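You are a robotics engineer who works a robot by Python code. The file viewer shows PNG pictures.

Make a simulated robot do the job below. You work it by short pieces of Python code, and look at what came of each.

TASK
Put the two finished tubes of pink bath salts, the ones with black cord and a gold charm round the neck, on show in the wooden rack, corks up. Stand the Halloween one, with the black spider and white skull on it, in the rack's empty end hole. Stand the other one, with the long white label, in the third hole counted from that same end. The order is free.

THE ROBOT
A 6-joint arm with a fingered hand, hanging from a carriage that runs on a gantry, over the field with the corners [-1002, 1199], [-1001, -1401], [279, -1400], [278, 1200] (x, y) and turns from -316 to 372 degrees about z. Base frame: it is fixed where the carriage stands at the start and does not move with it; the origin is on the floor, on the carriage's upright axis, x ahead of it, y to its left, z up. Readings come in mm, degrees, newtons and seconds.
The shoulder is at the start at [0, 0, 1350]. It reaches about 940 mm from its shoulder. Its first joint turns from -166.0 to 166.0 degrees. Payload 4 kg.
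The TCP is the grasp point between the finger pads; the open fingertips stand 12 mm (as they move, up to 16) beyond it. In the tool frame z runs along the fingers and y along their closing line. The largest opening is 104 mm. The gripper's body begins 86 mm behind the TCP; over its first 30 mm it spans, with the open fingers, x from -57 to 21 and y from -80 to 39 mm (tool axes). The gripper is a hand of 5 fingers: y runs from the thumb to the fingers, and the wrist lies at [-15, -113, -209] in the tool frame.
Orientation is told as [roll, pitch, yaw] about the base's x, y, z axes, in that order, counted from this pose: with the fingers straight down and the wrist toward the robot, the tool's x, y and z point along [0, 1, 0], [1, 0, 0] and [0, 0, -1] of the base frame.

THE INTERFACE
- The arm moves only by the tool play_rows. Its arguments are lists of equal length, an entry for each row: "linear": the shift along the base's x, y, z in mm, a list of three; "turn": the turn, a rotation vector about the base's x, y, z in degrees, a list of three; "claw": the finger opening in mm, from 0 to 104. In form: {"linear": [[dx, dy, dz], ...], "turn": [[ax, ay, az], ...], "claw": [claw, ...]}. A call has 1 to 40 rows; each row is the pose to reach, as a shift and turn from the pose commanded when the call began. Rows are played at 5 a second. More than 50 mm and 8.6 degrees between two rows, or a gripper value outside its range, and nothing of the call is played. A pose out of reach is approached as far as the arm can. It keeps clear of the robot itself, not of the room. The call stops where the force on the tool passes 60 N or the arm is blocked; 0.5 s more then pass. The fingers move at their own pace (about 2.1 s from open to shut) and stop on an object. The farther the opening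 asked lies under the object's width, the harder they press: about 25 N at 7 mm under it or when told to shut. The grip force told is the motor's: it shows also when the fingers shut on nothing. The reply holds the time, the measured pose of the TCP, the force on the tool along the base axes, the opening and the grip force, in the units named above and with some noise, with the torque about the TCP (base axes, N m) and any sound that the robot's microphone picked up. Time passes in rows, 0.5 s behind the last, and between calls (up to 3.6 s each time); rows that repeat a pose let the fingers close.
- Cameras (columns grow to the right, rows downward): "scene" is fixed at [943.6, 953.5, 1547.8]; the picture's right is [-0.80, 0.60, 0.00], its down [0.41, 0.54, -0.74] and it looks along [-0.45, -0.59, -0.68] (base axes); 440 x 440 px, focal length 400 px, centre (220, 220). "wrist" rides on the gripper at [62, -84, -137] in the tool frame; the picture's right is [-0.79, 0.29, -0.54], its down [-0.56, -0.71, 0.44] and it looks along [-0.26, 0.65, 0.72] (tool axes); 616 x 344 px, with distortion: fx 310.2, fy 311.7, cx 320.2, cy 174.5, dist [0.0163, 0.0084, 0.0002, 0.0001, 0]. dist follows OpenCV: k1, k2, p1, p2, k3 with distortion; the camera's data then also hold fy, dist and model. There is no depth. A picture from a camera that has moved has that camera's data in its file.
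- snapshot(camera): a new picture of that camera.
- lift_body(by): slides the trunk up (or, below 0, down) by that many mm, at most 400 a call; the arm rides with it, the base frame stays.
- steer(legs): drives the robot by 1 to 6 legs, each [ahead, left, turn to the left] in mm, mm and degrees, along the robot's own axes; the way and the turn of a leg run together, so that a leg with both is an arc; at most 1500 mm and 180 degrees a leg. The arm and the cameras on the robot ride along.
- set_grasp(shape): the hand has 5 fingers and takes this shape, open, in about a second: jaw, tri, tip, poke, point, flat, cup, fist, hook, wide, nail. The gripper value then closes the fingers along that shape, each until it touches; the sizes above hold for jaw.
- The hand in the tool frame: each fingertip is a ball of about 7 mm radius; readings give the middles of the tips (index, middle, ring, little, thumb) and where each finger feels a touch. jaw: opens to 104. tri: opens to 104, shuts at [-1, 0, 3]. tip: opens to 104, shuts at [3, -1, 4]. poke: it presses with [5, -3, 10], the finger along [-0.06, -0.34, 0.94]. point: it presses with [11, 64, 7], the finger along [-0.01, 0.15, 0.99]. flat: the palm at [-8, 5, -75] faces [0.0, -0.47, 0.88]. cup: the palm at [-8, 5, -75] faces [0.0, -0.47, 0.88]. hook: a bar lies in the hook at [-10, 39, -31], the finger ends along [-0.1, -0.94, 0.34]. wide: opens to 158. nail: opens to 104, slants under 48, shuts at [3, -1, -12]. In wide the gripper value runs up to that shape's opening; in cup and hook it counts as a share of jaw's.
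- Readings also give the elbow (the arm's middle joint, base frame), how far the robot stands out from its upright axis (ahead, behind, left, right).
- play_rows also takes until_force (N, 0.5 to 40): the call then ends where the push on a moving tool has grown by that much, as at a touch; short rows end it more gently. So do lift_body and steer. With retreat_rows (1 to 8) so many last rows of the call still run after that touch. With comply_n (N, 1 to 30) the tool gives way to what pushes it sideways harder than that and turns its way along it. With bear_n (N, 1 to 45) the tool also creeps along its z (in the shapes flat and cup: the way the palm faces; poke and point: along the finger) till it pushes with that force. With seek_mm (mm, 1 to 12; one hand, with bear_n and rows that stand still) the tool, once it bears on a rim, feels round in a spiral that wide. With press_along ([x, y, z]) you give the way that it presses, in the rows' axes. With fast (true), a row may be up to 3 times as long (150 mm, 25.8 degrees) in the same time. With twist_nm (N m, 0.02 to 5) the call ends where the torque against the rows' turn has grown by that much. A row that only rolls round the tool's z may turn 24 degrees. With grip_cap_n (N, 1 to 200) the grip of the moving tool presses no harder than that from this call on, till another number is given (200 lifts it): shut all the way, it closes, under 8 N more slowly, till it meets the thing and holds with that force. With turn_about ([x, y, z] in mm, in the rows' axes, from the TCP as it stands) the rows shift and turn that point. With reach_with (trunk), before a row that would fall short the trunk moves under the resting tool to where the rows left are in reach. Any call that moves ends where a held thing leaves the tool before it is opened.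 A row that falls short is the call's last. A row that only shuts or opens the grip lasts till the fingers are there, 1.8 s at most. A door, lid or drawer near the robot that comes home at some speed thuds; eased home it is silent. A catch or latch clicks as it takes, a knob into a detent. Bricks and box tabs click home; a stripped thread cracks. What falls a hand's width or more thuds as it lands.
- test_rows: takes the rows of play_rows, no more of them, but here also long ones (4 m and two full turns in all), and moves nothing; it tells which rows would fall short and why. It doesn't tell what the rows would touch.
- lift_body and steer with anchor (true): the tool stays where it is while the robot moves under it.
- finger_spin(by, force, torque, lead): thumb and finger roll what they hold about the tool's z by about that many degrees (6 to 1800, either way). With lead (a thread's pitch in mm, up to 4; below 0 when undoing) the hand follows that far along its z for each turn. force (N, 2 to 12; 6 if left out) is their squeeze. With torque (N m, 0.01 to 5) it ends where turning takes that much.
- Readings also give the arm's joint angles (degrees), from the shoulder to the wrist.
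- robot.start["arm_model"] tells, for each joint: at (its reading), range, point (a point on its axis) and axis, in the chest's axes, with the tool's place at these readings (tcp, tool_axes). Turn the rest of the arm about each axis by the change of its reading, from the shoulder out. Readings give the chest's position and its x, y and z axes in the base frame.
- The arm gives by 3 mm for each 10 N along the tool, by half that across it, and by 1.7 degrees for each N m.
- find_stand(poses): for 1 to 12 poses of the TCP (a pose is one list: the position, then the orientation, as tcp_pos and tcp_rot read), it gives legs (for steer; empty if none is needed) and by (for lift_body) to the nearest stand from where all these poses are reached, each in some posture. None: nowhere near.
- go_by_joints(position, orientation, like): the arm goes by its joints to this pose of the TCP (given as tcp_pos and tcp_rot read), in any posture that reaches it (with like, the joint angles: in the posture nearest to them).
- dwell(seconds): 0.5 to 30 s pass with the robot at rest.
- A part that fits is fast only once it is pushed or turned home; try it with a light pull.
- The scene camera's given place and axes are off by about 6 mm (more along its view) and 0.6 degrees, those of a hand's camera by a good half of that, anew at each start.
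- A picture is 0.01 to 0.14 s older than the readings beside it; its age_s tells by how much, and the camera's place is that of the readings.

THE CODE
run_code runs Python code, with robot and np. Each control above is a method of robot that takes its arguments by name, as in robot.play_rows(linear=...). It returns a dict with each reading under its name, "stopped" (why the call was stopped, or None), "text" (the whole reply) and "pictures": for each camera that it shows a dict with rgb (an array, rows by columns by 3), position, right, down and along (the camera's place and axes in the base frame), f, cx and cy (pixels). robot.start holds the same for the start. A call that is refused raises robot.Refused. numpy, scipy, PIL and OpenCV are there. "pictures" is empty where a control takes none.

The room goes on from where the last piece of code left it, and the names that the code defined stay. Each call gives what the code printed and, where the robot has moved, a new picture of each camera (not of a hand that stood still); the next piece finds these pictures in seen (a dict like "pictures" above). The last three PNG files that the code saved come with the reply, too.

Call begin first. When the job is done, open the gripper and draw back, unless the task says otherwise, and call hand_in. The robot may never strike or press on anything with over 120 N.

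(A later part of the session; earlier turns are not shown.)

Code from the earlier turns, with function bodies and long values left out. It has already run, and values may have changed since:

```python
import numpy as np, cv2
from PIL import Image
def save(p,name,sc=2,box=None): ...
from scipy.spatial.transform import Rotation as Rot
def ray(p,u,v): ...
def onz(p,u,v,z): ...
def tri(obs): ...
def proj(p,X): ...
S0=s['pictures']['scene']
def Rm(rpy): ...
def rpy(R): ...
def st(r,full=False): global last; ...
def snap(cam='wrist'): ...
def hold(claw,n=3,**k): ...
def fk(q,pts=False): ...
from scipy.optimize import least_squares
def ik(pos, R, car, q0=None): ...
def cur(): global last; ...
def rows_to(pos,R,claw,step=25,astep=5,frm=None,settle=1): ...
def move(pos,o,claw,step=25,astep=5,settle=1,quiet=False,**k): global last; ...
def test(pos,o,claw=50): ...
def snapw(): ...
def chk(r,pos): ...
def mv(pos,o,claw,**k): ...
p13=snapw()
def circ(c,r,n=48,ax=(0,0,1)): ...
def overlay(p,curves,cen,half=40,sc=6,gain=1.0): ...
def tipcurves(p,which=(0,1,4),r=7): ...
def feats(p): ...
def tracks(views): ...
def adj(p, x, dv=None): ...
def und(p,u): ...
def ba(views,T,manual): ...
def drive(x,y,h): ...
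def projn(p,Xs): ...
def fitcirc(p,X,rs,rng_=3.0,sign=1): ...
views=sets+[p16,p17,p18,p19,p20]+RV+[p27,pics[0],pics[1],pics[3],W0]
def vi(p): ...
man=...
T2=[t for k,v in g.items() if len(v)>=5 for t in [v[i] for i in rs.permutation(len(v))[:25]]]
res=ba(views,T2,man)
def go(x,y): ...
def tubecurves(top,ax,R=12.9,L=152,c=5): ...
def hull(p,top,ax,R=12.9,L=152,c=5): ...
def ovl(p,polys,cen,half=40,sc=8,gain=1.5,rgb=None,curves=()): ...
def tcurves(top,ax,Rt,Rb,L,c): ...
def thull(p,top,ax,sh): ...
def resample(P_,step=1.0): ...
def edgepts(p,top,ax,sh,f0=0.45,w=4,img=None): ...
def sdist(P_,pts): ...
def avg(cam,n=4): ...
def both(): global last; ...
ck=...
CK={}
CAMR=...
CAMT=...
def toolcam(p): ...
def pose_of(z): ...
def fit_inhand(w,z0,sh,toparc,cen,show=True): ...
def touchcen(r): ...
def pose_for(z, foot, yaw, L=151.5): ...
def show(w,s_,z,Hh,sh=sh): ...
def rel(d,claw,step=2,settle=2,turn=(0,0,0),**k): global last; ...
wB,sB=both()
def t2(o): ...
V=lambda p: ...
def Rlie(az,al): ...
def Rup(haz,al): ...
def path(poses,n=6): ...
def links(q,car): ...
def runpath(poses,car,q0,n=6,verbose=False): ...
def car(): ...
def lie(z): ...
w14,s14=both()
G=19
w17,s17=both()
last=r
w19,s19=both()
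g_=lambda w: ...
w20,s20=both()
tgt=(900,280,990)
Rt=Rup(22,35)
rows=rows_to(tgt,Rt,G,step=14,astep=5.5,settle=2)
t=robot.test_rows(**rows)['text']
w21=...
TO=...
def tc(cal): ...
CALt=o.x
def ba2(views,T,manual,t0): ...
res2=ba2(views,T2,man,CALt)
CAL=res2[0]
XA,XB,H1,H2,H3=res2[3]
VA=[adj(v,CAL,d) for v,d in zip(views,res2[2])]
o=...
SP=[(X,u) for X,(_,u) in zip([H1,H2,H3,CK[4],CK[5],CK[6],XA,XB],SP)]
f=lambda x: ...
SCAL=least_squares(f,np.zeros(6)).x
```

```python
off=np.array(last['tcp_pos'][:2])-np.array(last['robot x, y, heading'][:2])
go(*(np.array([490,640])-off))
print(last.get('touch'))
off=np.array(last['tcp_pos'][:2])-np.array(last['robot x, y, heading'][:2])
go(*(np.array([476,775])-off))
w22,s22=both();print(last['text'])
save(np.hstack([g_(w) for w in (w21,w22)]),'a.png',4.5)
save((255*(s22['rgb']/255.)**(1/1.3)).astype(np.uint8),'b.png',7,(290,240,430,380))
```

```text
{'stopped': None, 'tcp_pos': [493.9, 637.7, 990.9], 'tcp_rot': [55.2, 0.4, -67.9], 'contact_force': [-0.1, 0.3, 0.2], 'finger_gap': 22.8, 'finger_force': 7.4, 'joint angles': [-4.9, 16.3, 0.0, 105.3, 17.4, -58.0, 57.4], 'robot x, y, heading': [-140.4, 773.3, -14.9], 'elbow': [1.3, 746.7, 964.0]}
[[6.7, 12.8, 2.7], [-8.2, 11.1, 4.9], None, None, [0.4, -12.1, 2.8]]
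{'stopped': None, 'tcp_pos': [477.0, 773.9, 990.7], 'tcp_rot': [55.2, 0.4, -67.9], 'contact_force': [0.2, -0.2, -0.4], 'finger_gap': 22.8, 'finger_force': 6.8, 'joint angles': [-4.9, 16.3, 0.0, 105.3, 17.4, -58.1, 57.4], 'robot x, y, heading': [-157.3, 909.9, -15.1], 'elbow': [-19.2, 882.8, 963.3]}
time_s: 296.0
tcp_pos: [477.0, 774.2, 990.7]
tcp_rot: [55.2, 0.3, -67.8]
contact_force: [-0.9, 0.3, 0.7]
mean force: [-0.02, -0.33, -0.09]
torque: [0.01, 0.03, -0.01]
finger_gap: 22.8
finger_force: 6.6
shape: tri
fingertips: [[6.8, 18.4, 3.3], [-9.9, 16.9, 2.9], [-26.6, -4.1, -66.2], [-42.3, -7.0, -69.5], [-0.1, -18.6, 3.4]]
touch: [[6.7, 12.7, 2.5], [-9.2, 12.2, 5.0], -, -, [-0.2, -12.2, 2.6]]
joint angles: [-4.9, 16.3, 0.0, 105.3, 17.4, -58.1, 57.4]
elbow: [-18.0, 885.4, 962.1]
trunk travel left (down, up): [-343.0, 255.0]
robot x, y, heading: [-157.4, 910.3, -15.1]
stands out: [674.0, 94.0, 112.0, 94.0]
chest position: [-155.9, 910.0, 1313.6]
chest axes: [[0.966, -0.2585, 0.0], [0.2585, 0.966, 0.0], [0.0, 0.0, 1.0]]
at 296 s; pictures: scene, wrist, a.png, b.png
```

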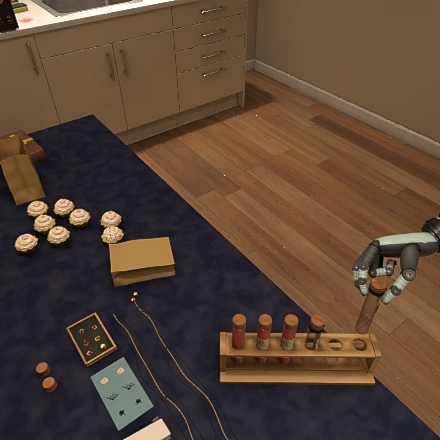

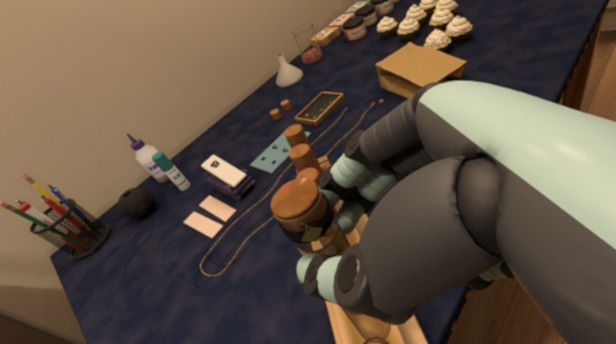

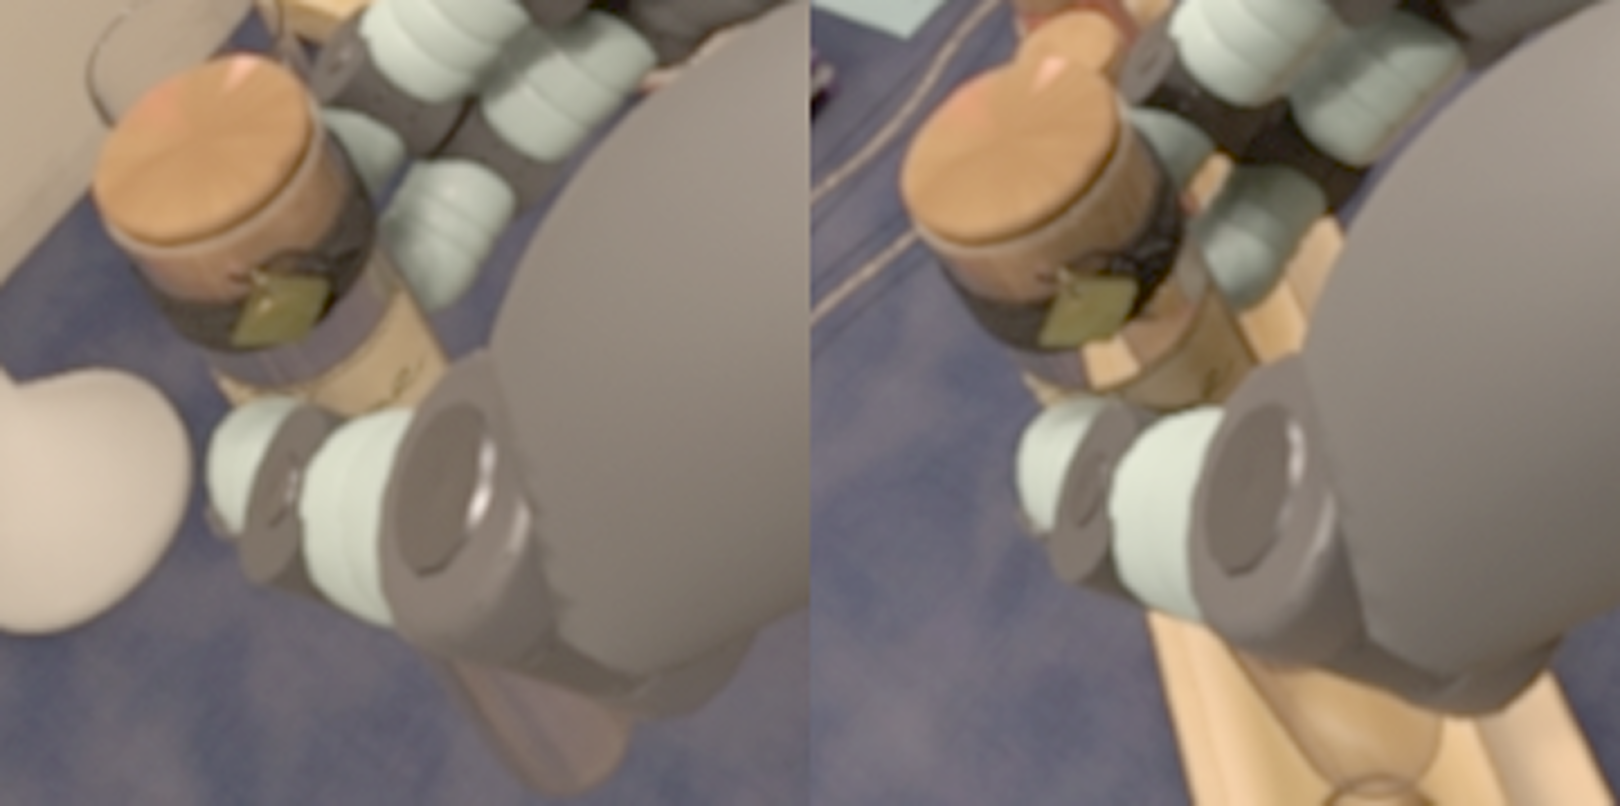

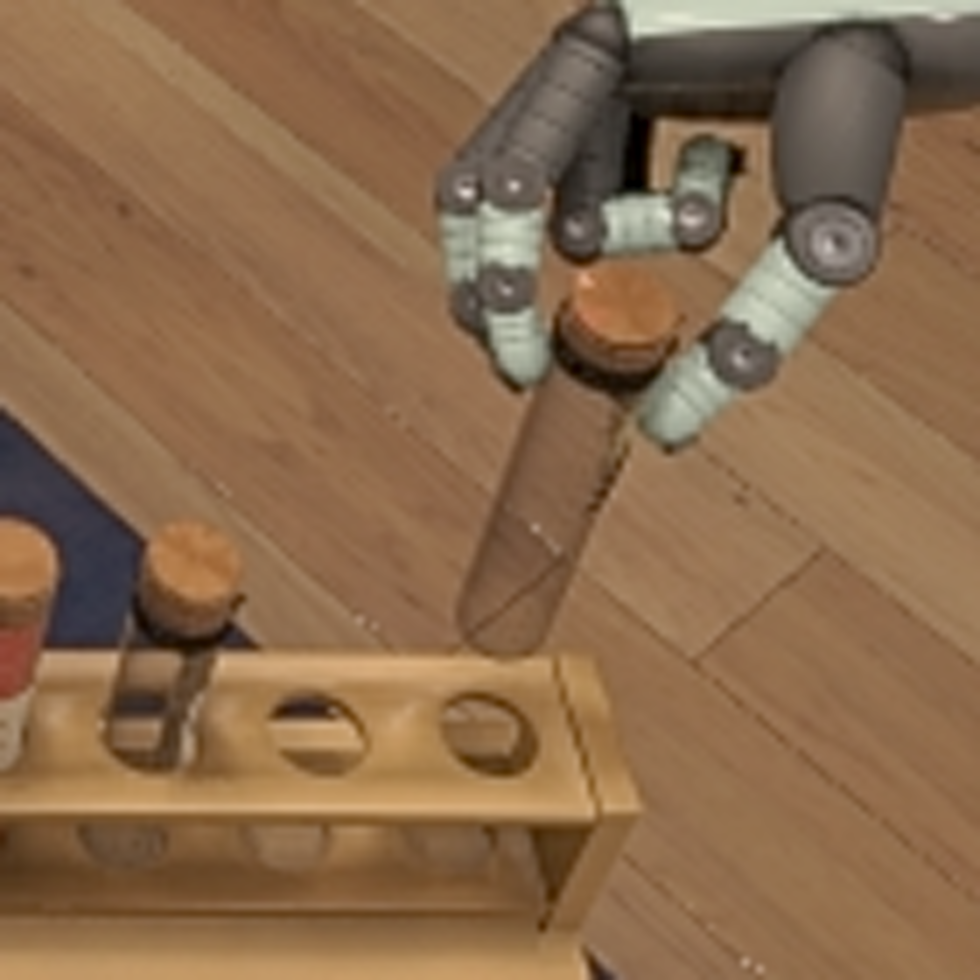

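```python
def pose2(z):
    a,b=np.radians(z[3:5]);return np.array(z[:3]),np.array([-np.cos(a)*np.cos(b),np.sin(b),np.sin(a)*np.cos(b)])
W=lambda L,dx=810:(np.array(L,float)-[dx,0])/4.5+[250,165]
ark=W([(902,178),(925,125),(975,82),(1050,57),(1100,72),(1118,115),(1095,175),(1040,225),(970,245),(920,225)])
ft=np.vstack([W([(440,668),(480,730),(520,780),(560,796),(605,780),(630,735)],0),W([(1240,650),(1290,730),(1335,783),(1430,765),(1442,725)])])
se=np.array([(535,395),(495,505),(460,600),(470,640),(505,657),(540,645),(580,550),(625,440)])/7+[290,240];sct=np.array([625,305])/7+[290,240]
shB=(12.5,12.4,152,11)
wt=toolcam(w22);sc=adj(s22,SCAL)
def f(z,ws=1):
    top,ax=pose2(z);tw=s22['tcp']+s22['R']@top;aw=s22['R']@ax
    g=np.array([-0.7,0.2,3.3])-top;g-=ax*(g@ax)
    return np.r_[sdist(projn(wt,circ(top,12.2,90,ax)),ark)/.7,sdist(thull(wt,top,ax,shB),ft)/.7,ws*sdist(thull(sc,tw,aw,shB),se)/.8,ws*(proj(sc,tw)-sct)/.8,g/1.0]
for ws in (0,1):
    o=least_squares(f,[31,0,-18,34,0.],args=(ws,),jac=lambda z,ws:np.array([(f(z+np.eye(5)[i]*.1,ws)-f(z-np.eye(5)[i]*.1,ws))/.2 for i in range(5)]).T)
    zB=o.x;top,ax=pose2(zB);print(zB,top+ax*152,np.round(o.fun,1))
tw=s22['tcp']+s22['R']@top;aw=s22['R']@ax;print('axis',np.round(aw,3).tolist(),'foot',tw+aw*152-H1)
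a=ovl(wt,[thull(wt,top,ax,shB)],(335,258),88,5,1.3,curves=[circ(top,12.2,48,ax)]);b=ovl(sc,[thull(sc,tw,aw,shB)],(370,315),44,10,1.3,curves=[circ(tw,12.2,48,aw),circ(H1,13.75)])
Image.fromarray(np.hstack([a,b])).save('a.png')
```

```text
[ 29.9  -1.4 -18.   32.9   0.4] [-97.8  -0.2  64.5] [-0.6 -0.9 -0.7 -0.9 -0.4  0.2 -0.2 -1.3 -1.3  0.1  1.6  0.1 -0.9 -1.1
 -0.2  0.9  2.5  0.1 -0.9 -0.2  0.8 -0.   0.   0.  -0.  -0.  -0.   0.
  0.   0.  -0.   0.7  1.3  1.1]
[ 29.5  -0.5 -16.8  32.7   0.2] [-98.5   0.   65.3] [-1.  -1.3 -1.1 -1.4 -0.8 -0.2 -0.6 -1.6 -1.7 -0.3  1.6  0.1 -0.8 -1.
 -0.2  0.9  2.4  0.1 -0.8 -0.2  0.7 -0.   0.6  0.8  0.1 -0.1 -0.5  0.4
  1.1  1.6 -1.4  0.3  0.5  0.5]
axis [-0.035, -0.012, -0.999] foot [ -3.7 -11.2  33.6]
at 296 s; pictures: a.png
```

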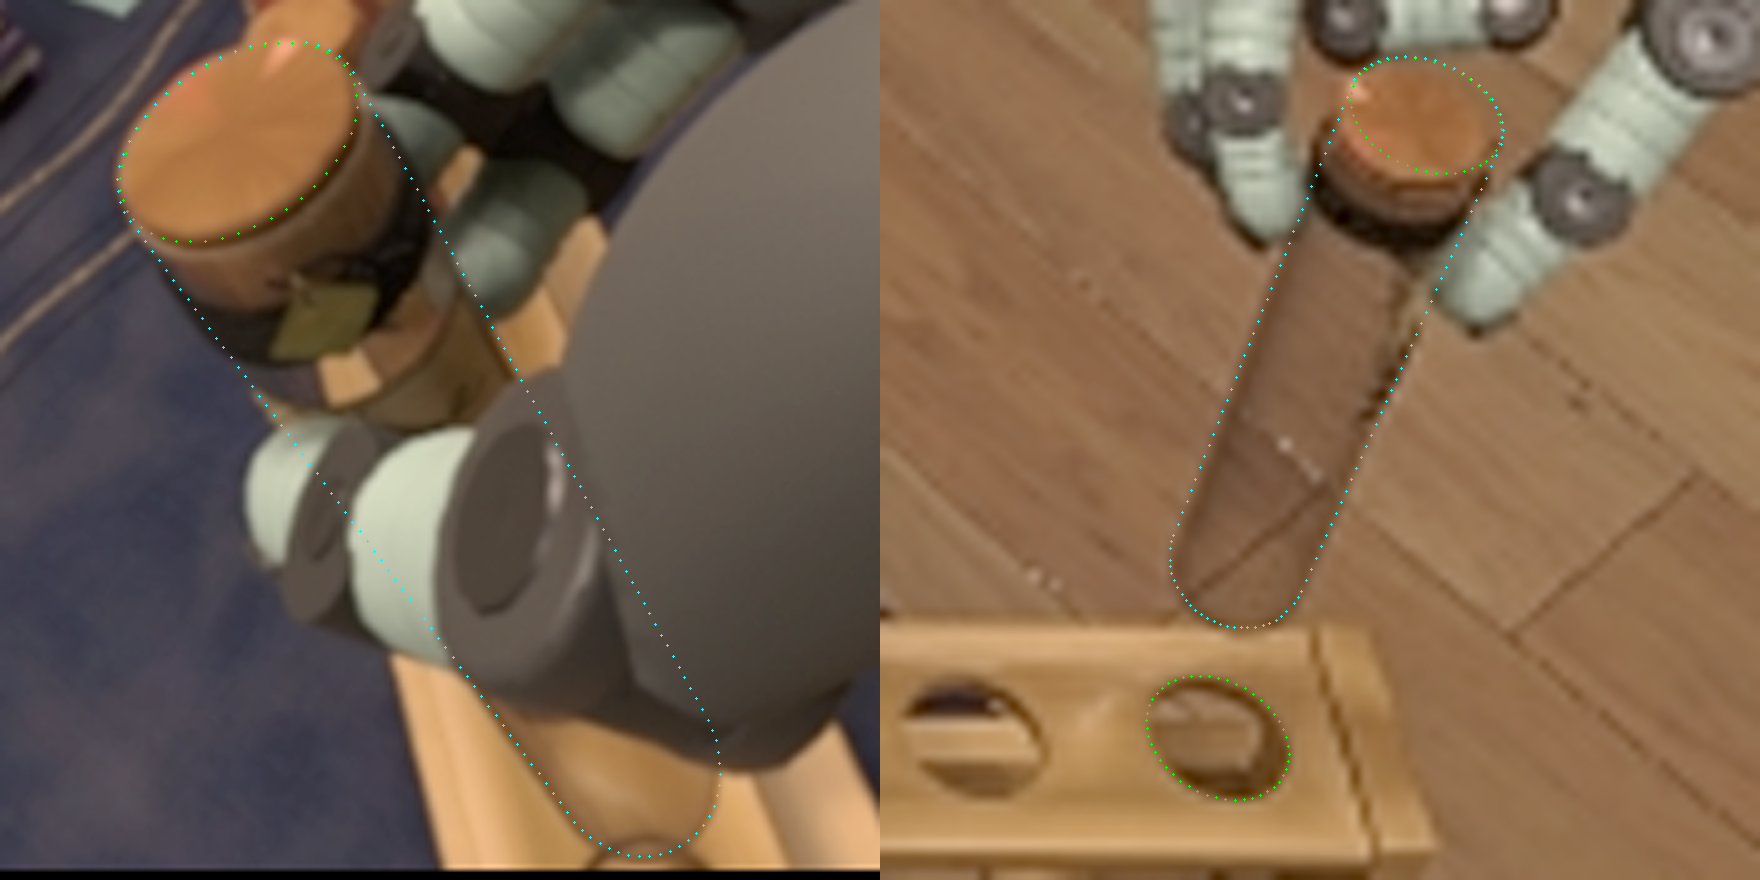

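```python
R=Rm(last['tcp_rot']);a=R@ax;v=np.cross(a,[0,0,-1]);Rn=Rot.from_rotvec(v).as_matrix()@R
pn=H1+[0,0,5]-Rn@(top+ax*152);print(pn,rpy(Rn))
mv(pn+[0,0,14],Rn,G,step=4,astep=1)
mv(pn,Rn,G,step=3)
def show2(w,s_,Hh):
    wt=toolcam(w);wc=adj(w,CAL);sc=adj(s_,SCAL);tw=s_['tcp']+s_['R']@top;aw=s_['R']@ax;c=proj(sc,Hh+[0,0,10])
    a=ovl(wc,[thull(wt,top,ax,shB)],(372,315),40,11,1.0,curves=[circ(Hh,13.75)]);a0=overlay(wc,[],(372,315),40,11,1.0)
    b=ovl(sc,[thull(sc,tw,aw,shB)],c,22,20,1.2,curves=[circ(Hh,13.75)]);b0=overlay(sc,[],c,22,20,1.2)
    Image.fromarray(np.hstack([a,b])).save('a.png');Image.fromarray(np.hstack([a0,b0])).save('b.png')
    print('foot',tw+aw*152-Hh,'axis',np.round(aw,3).tolist())
w23,s23=both();show2(w23,s23,H1)
```

```text
[476.6 784.  962.1] [ 57.3   0.2 -67.8]
{'stopped': None, 'tcp_pos': [476.6, 784.1, 977.2], 'tcp_rot': [57.3, 0.0, -67.9], 'contact_force': [0.2, 0.3, -0.2], 'finger_gap': 22.8, 'finger_force': 7.2, 'joint angles': [-5.7, 14.1, 0.0, 104.2, 15.8, -53.2, 60.7], 'robot x, y, heading': [-157.4, 910.4, -15.1], 'elbow': [-30.2, 886.5, 957.4]}
{'stopped': None, 'tcp_pos': [476.5, 781.4, 961.4], 'tcp_rot': [57.3, 0.1, -67.9], 'contact_force': [0.0, -0.5, -0.1], 'finger_gap': 22.8, 'finger_force': 6.8, 'joint angles': [-5.3, 13.1, 0.0, 102.6, 14.4, -50.8, 62.1], 'robot x, y, heading': [-157.4, 910.4, -15.1], 'elbow': [-36.9, 889.7, 954.6]}
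foot [-0.1 -2.6  4.5] axis [0.0, -0.001, -1.0]
at 300 s; pictures: scene, wrist, a.png, b.png
```

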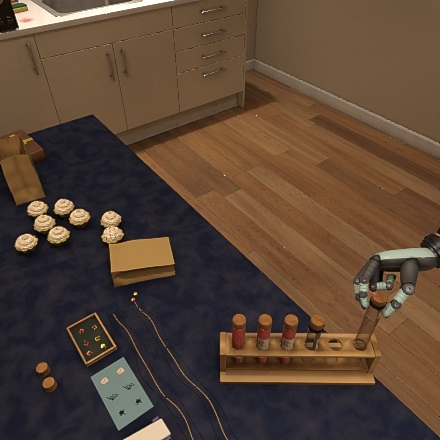

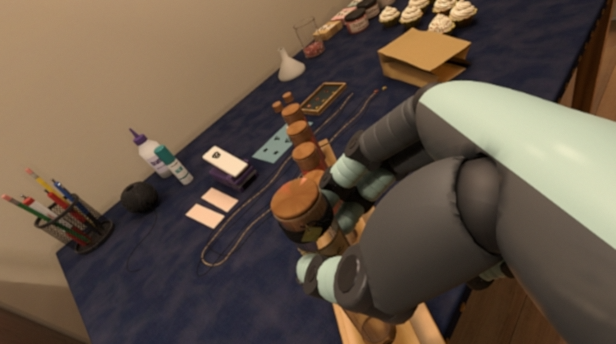

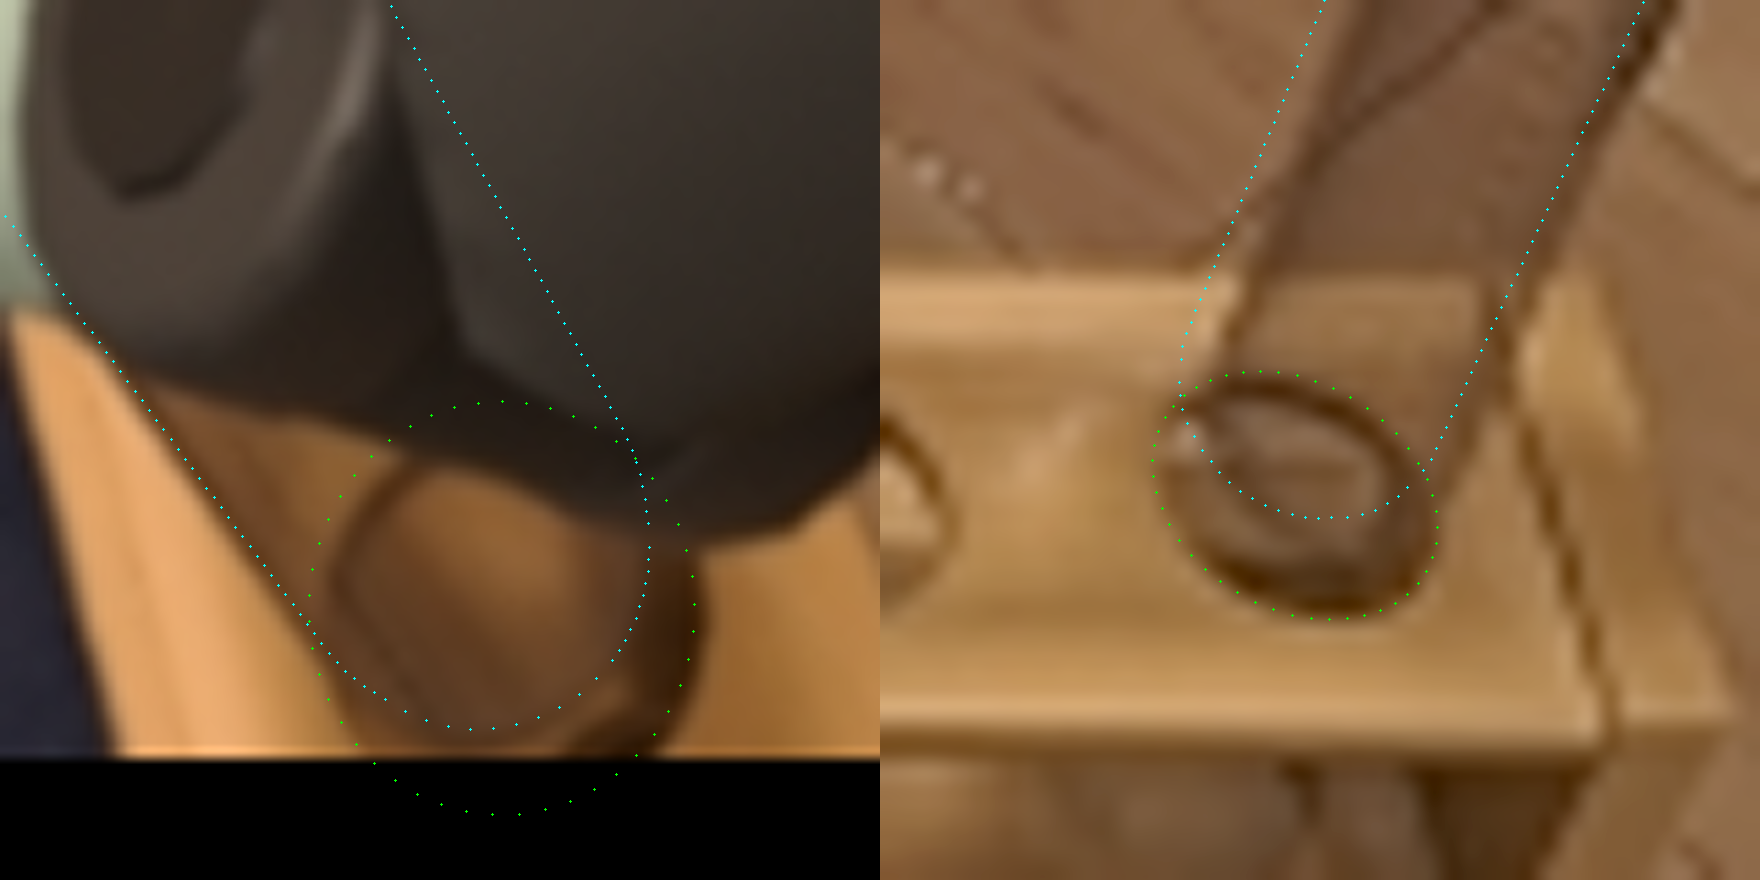

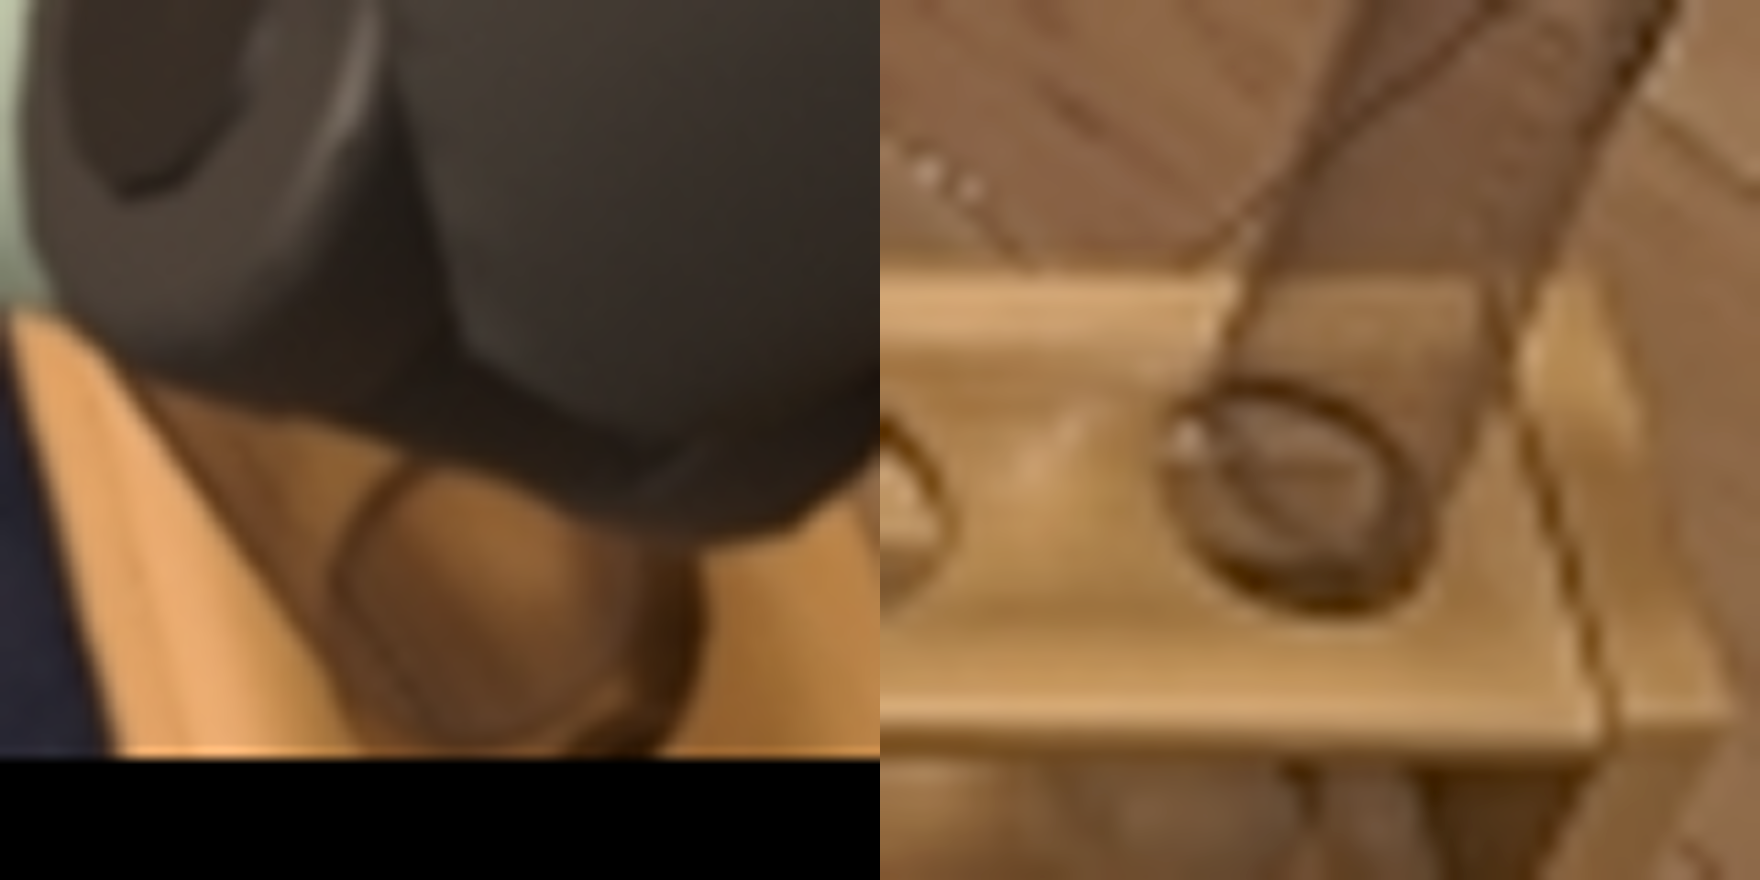

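```python
r=rel([-0.7,-1.2,-1],G,step=1)
r=rel([0,0,-20],G,step=1.0,until_force=1.5)
w24,s24=both();show2(w24,s24,H1)
save(np.hstack([g_(w) for w in (w23,w24)]),'c.png',4)
```

```text
None [475.2, 782.9, 960.4] [57.3, 0.1, -67.9] F [0.1, -0.4, 0.0] [0.26, 0.15, -0.19] T [0.0, 0.01, -0.01] 21.2 6.4 [[6.9, 12.1, 4.1], [-8.8, 12.0, 5.7], None, None, [0.1, -12.0, 2.6]]
None [474.3, 780.8, 939.5] [57.3, 0.1, -67.9] F [0.8, 0.0, -0.3] [-0.1, -0.28, -0.27] T [0.01, -0.03, -0.03] 18.5 2.2 [[7.1, 12.4, 2.5], [-8.3, 12.7, 4.8], None, None, [0.0, -11.8, 2.8]]
foot [ -2.2  -3.3 -17.5] axis [0.0, -0.001, -1.0]
at 306 s; pictures: scene, wrist, a.png, b.png, c.png
```

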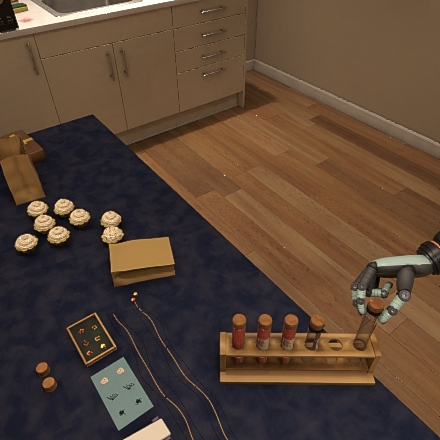

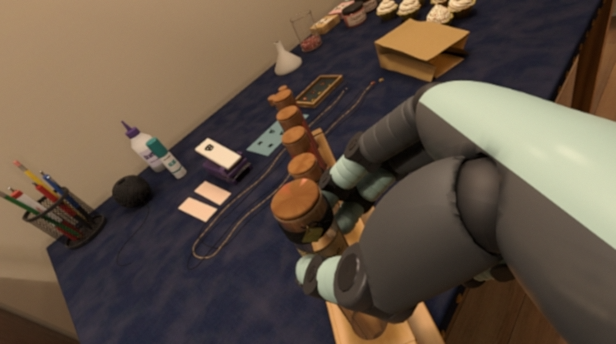

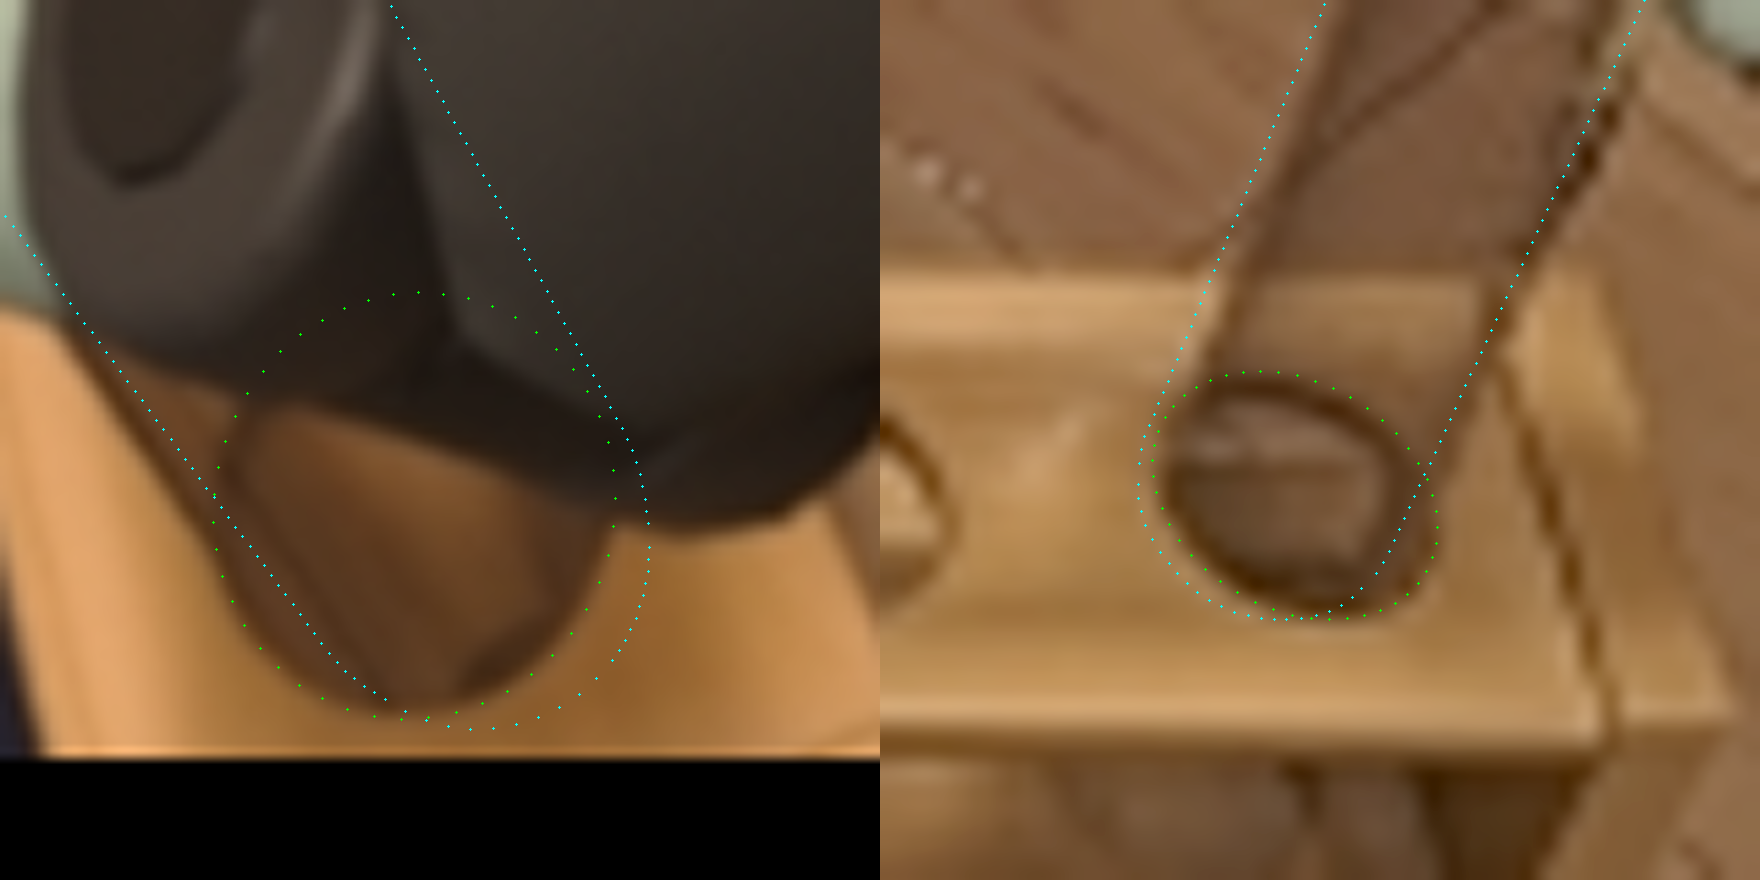

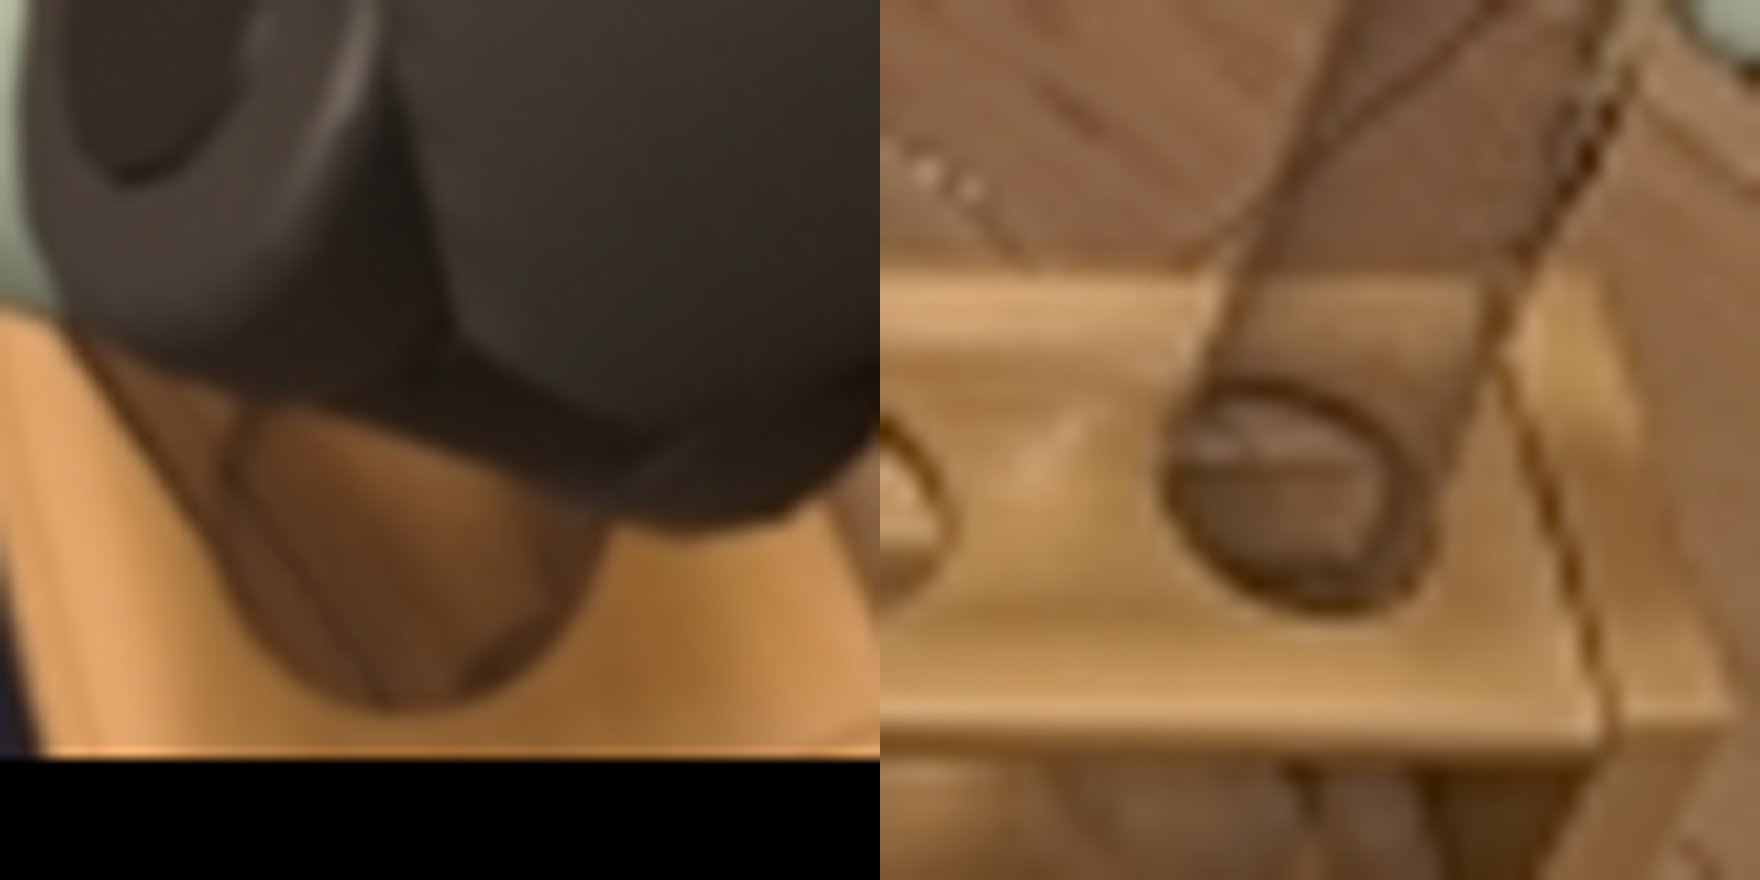

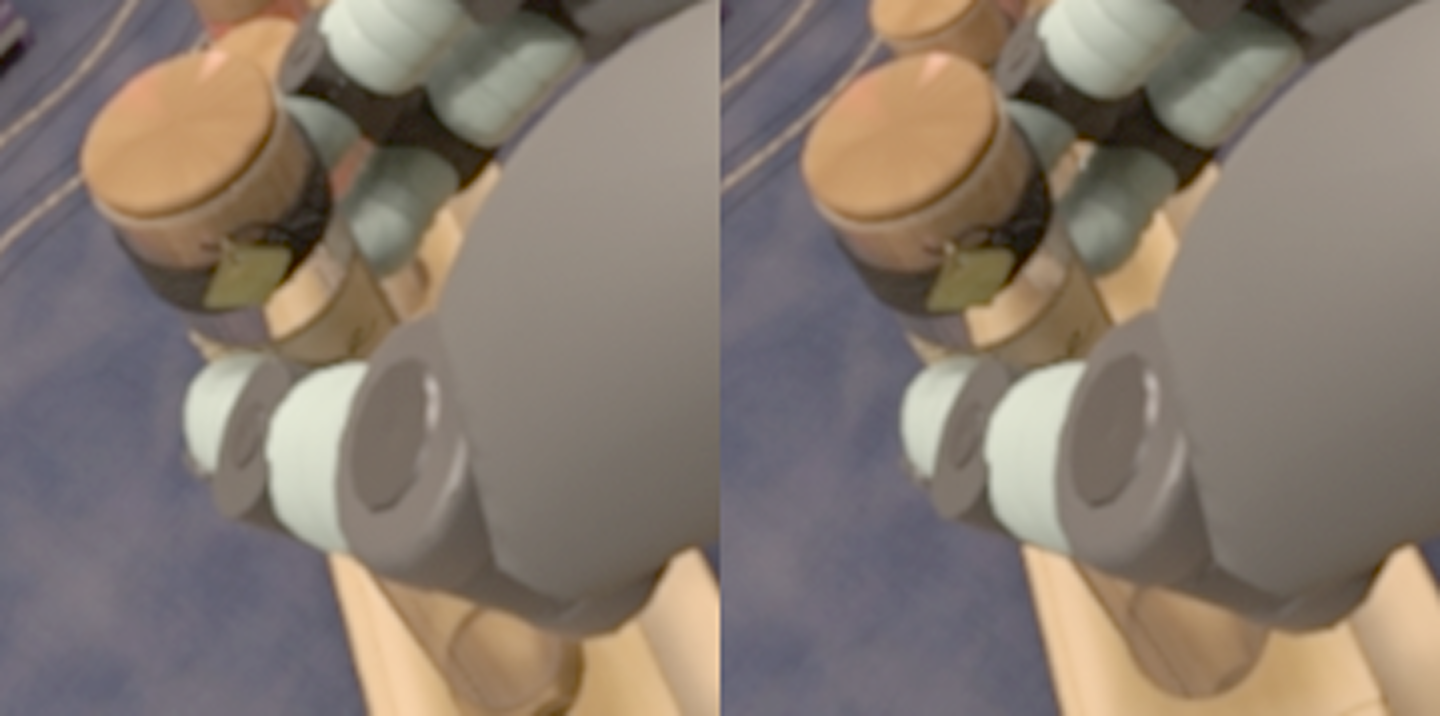

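```python
G=15
r=rel([1.3,0.7,-4],G,step=1.0,until_force=2.0,grip_cap_n=6)
if r['stopped'] is None: r=rel([0,0,-28],G,step=1.2,until_force=2.0)
w25,s25=both()
save(np.hstack([g_(w) for w in (w24,w25)]),'a.png',4)
save((255*(s25['rgb']/255.)**(1/1.3)).astype(np.uint8),'b.png',7,(290,255,430,395))
```

```text
None [476.1, 781.3, 936.3] [57.3, 0.1, -67.9] F [-0.4, -0.1, -0.4] [-0.13, 0.12, -0.28] T [0.01, 0.0, 0.0] 20.7 6.7 [[6.9, 13.3, 3.9], [-9.7, 12.8, 5.0], None, None, [0.0, -11.9, 2.4]]
None [476.7, 781.6, 907.6] [57.3, 0.1, -67.9] F [0.9, 0.3, -0.3] [-0.07, -0.4, -0.07] T [0.0, -0.01, 0.01] 20.7 5.7 [[7.2, 12.9, 2.9], [-9.2, 12.7, 5.2], None, None, [-0.2, -12.5, 2.8]]
at 314 s; pictures: scene, wrist, a.png, b.png
```

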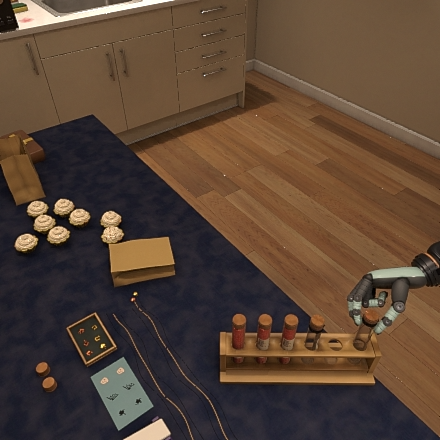

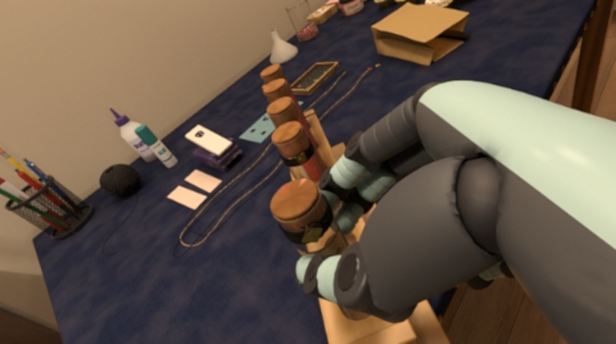

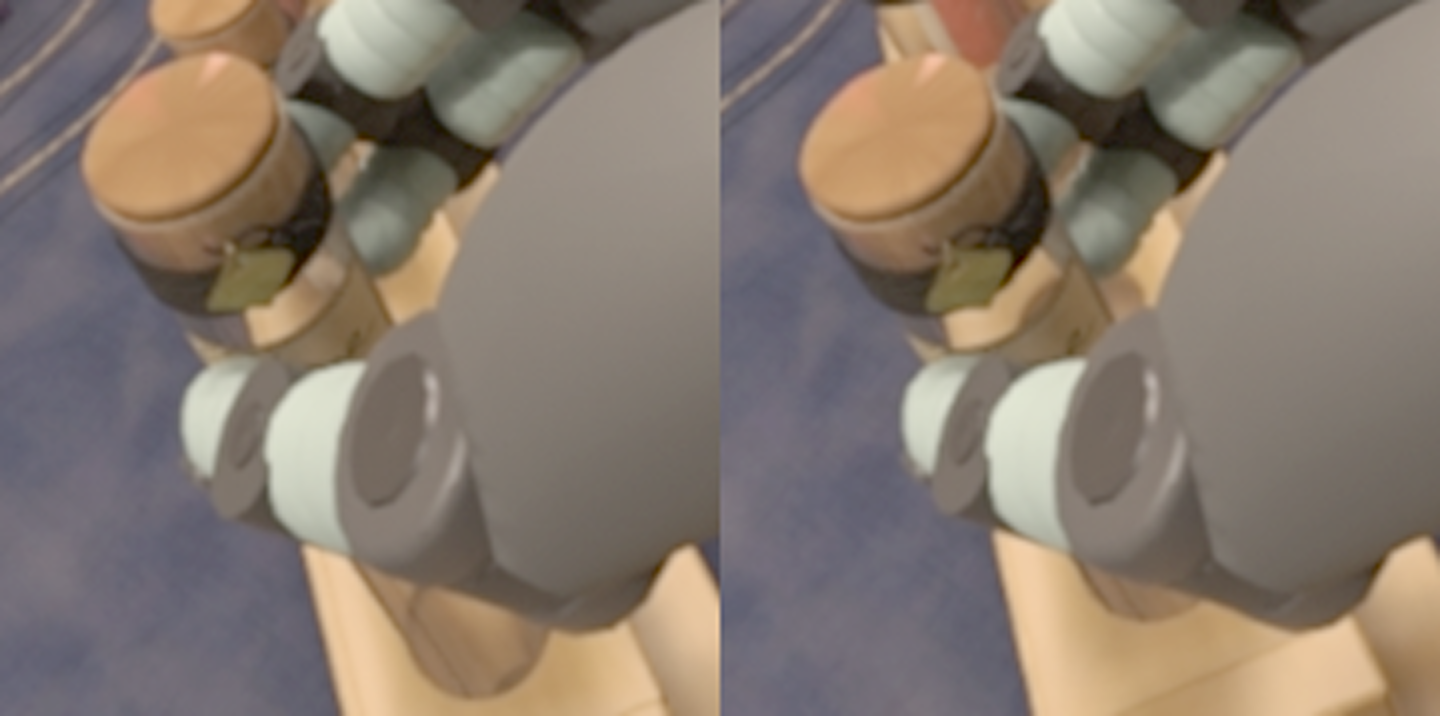

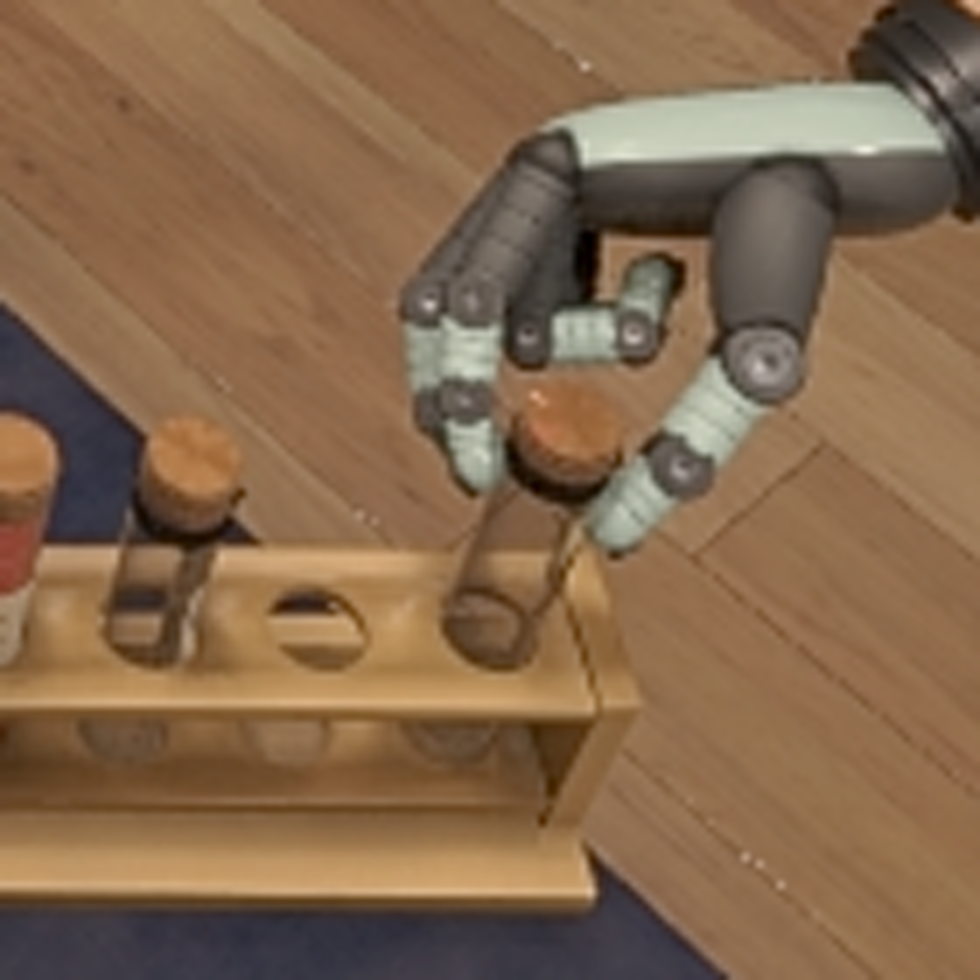

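```python
r=rel([0,0,-22],G,step=0.8,until_force=1.5)
w26,s26=both();print(last['mean force'],last.get('touch'))
save(np.hstack([g_(w) for w in (w25,w26)]),'a.png',4)
save((255*(s26['rgb']/255.)**(1/1.3)).astype(np.uint8),'b.png',7,(290,255,430,395))
```

```text
stopped in row 24: the force on the tool changed by as much as was asked; the commanded pose now lies on the row's line, as far along as the tool got [477.5, 782.6, 891.3] [57.3, 0.1, -67.9] F [-0.8, -0.2, 1.5] None T [0.01, 0.0, 0.02] 20.8 6.2 [[6.4, 13.2, 4.1], [-8.5, 11.8, 5.2], None, None, [-0.2, -11.7, 3.3]]
[-0.07, 0.1, 0.98] [[7.0, 12.7, 3.5], [-10.2, 12.4, 5.3], None, None, [0.3, -11.9, 3.0]]
at 319 s; pictures: scene, wrist, a.png, b.png
```

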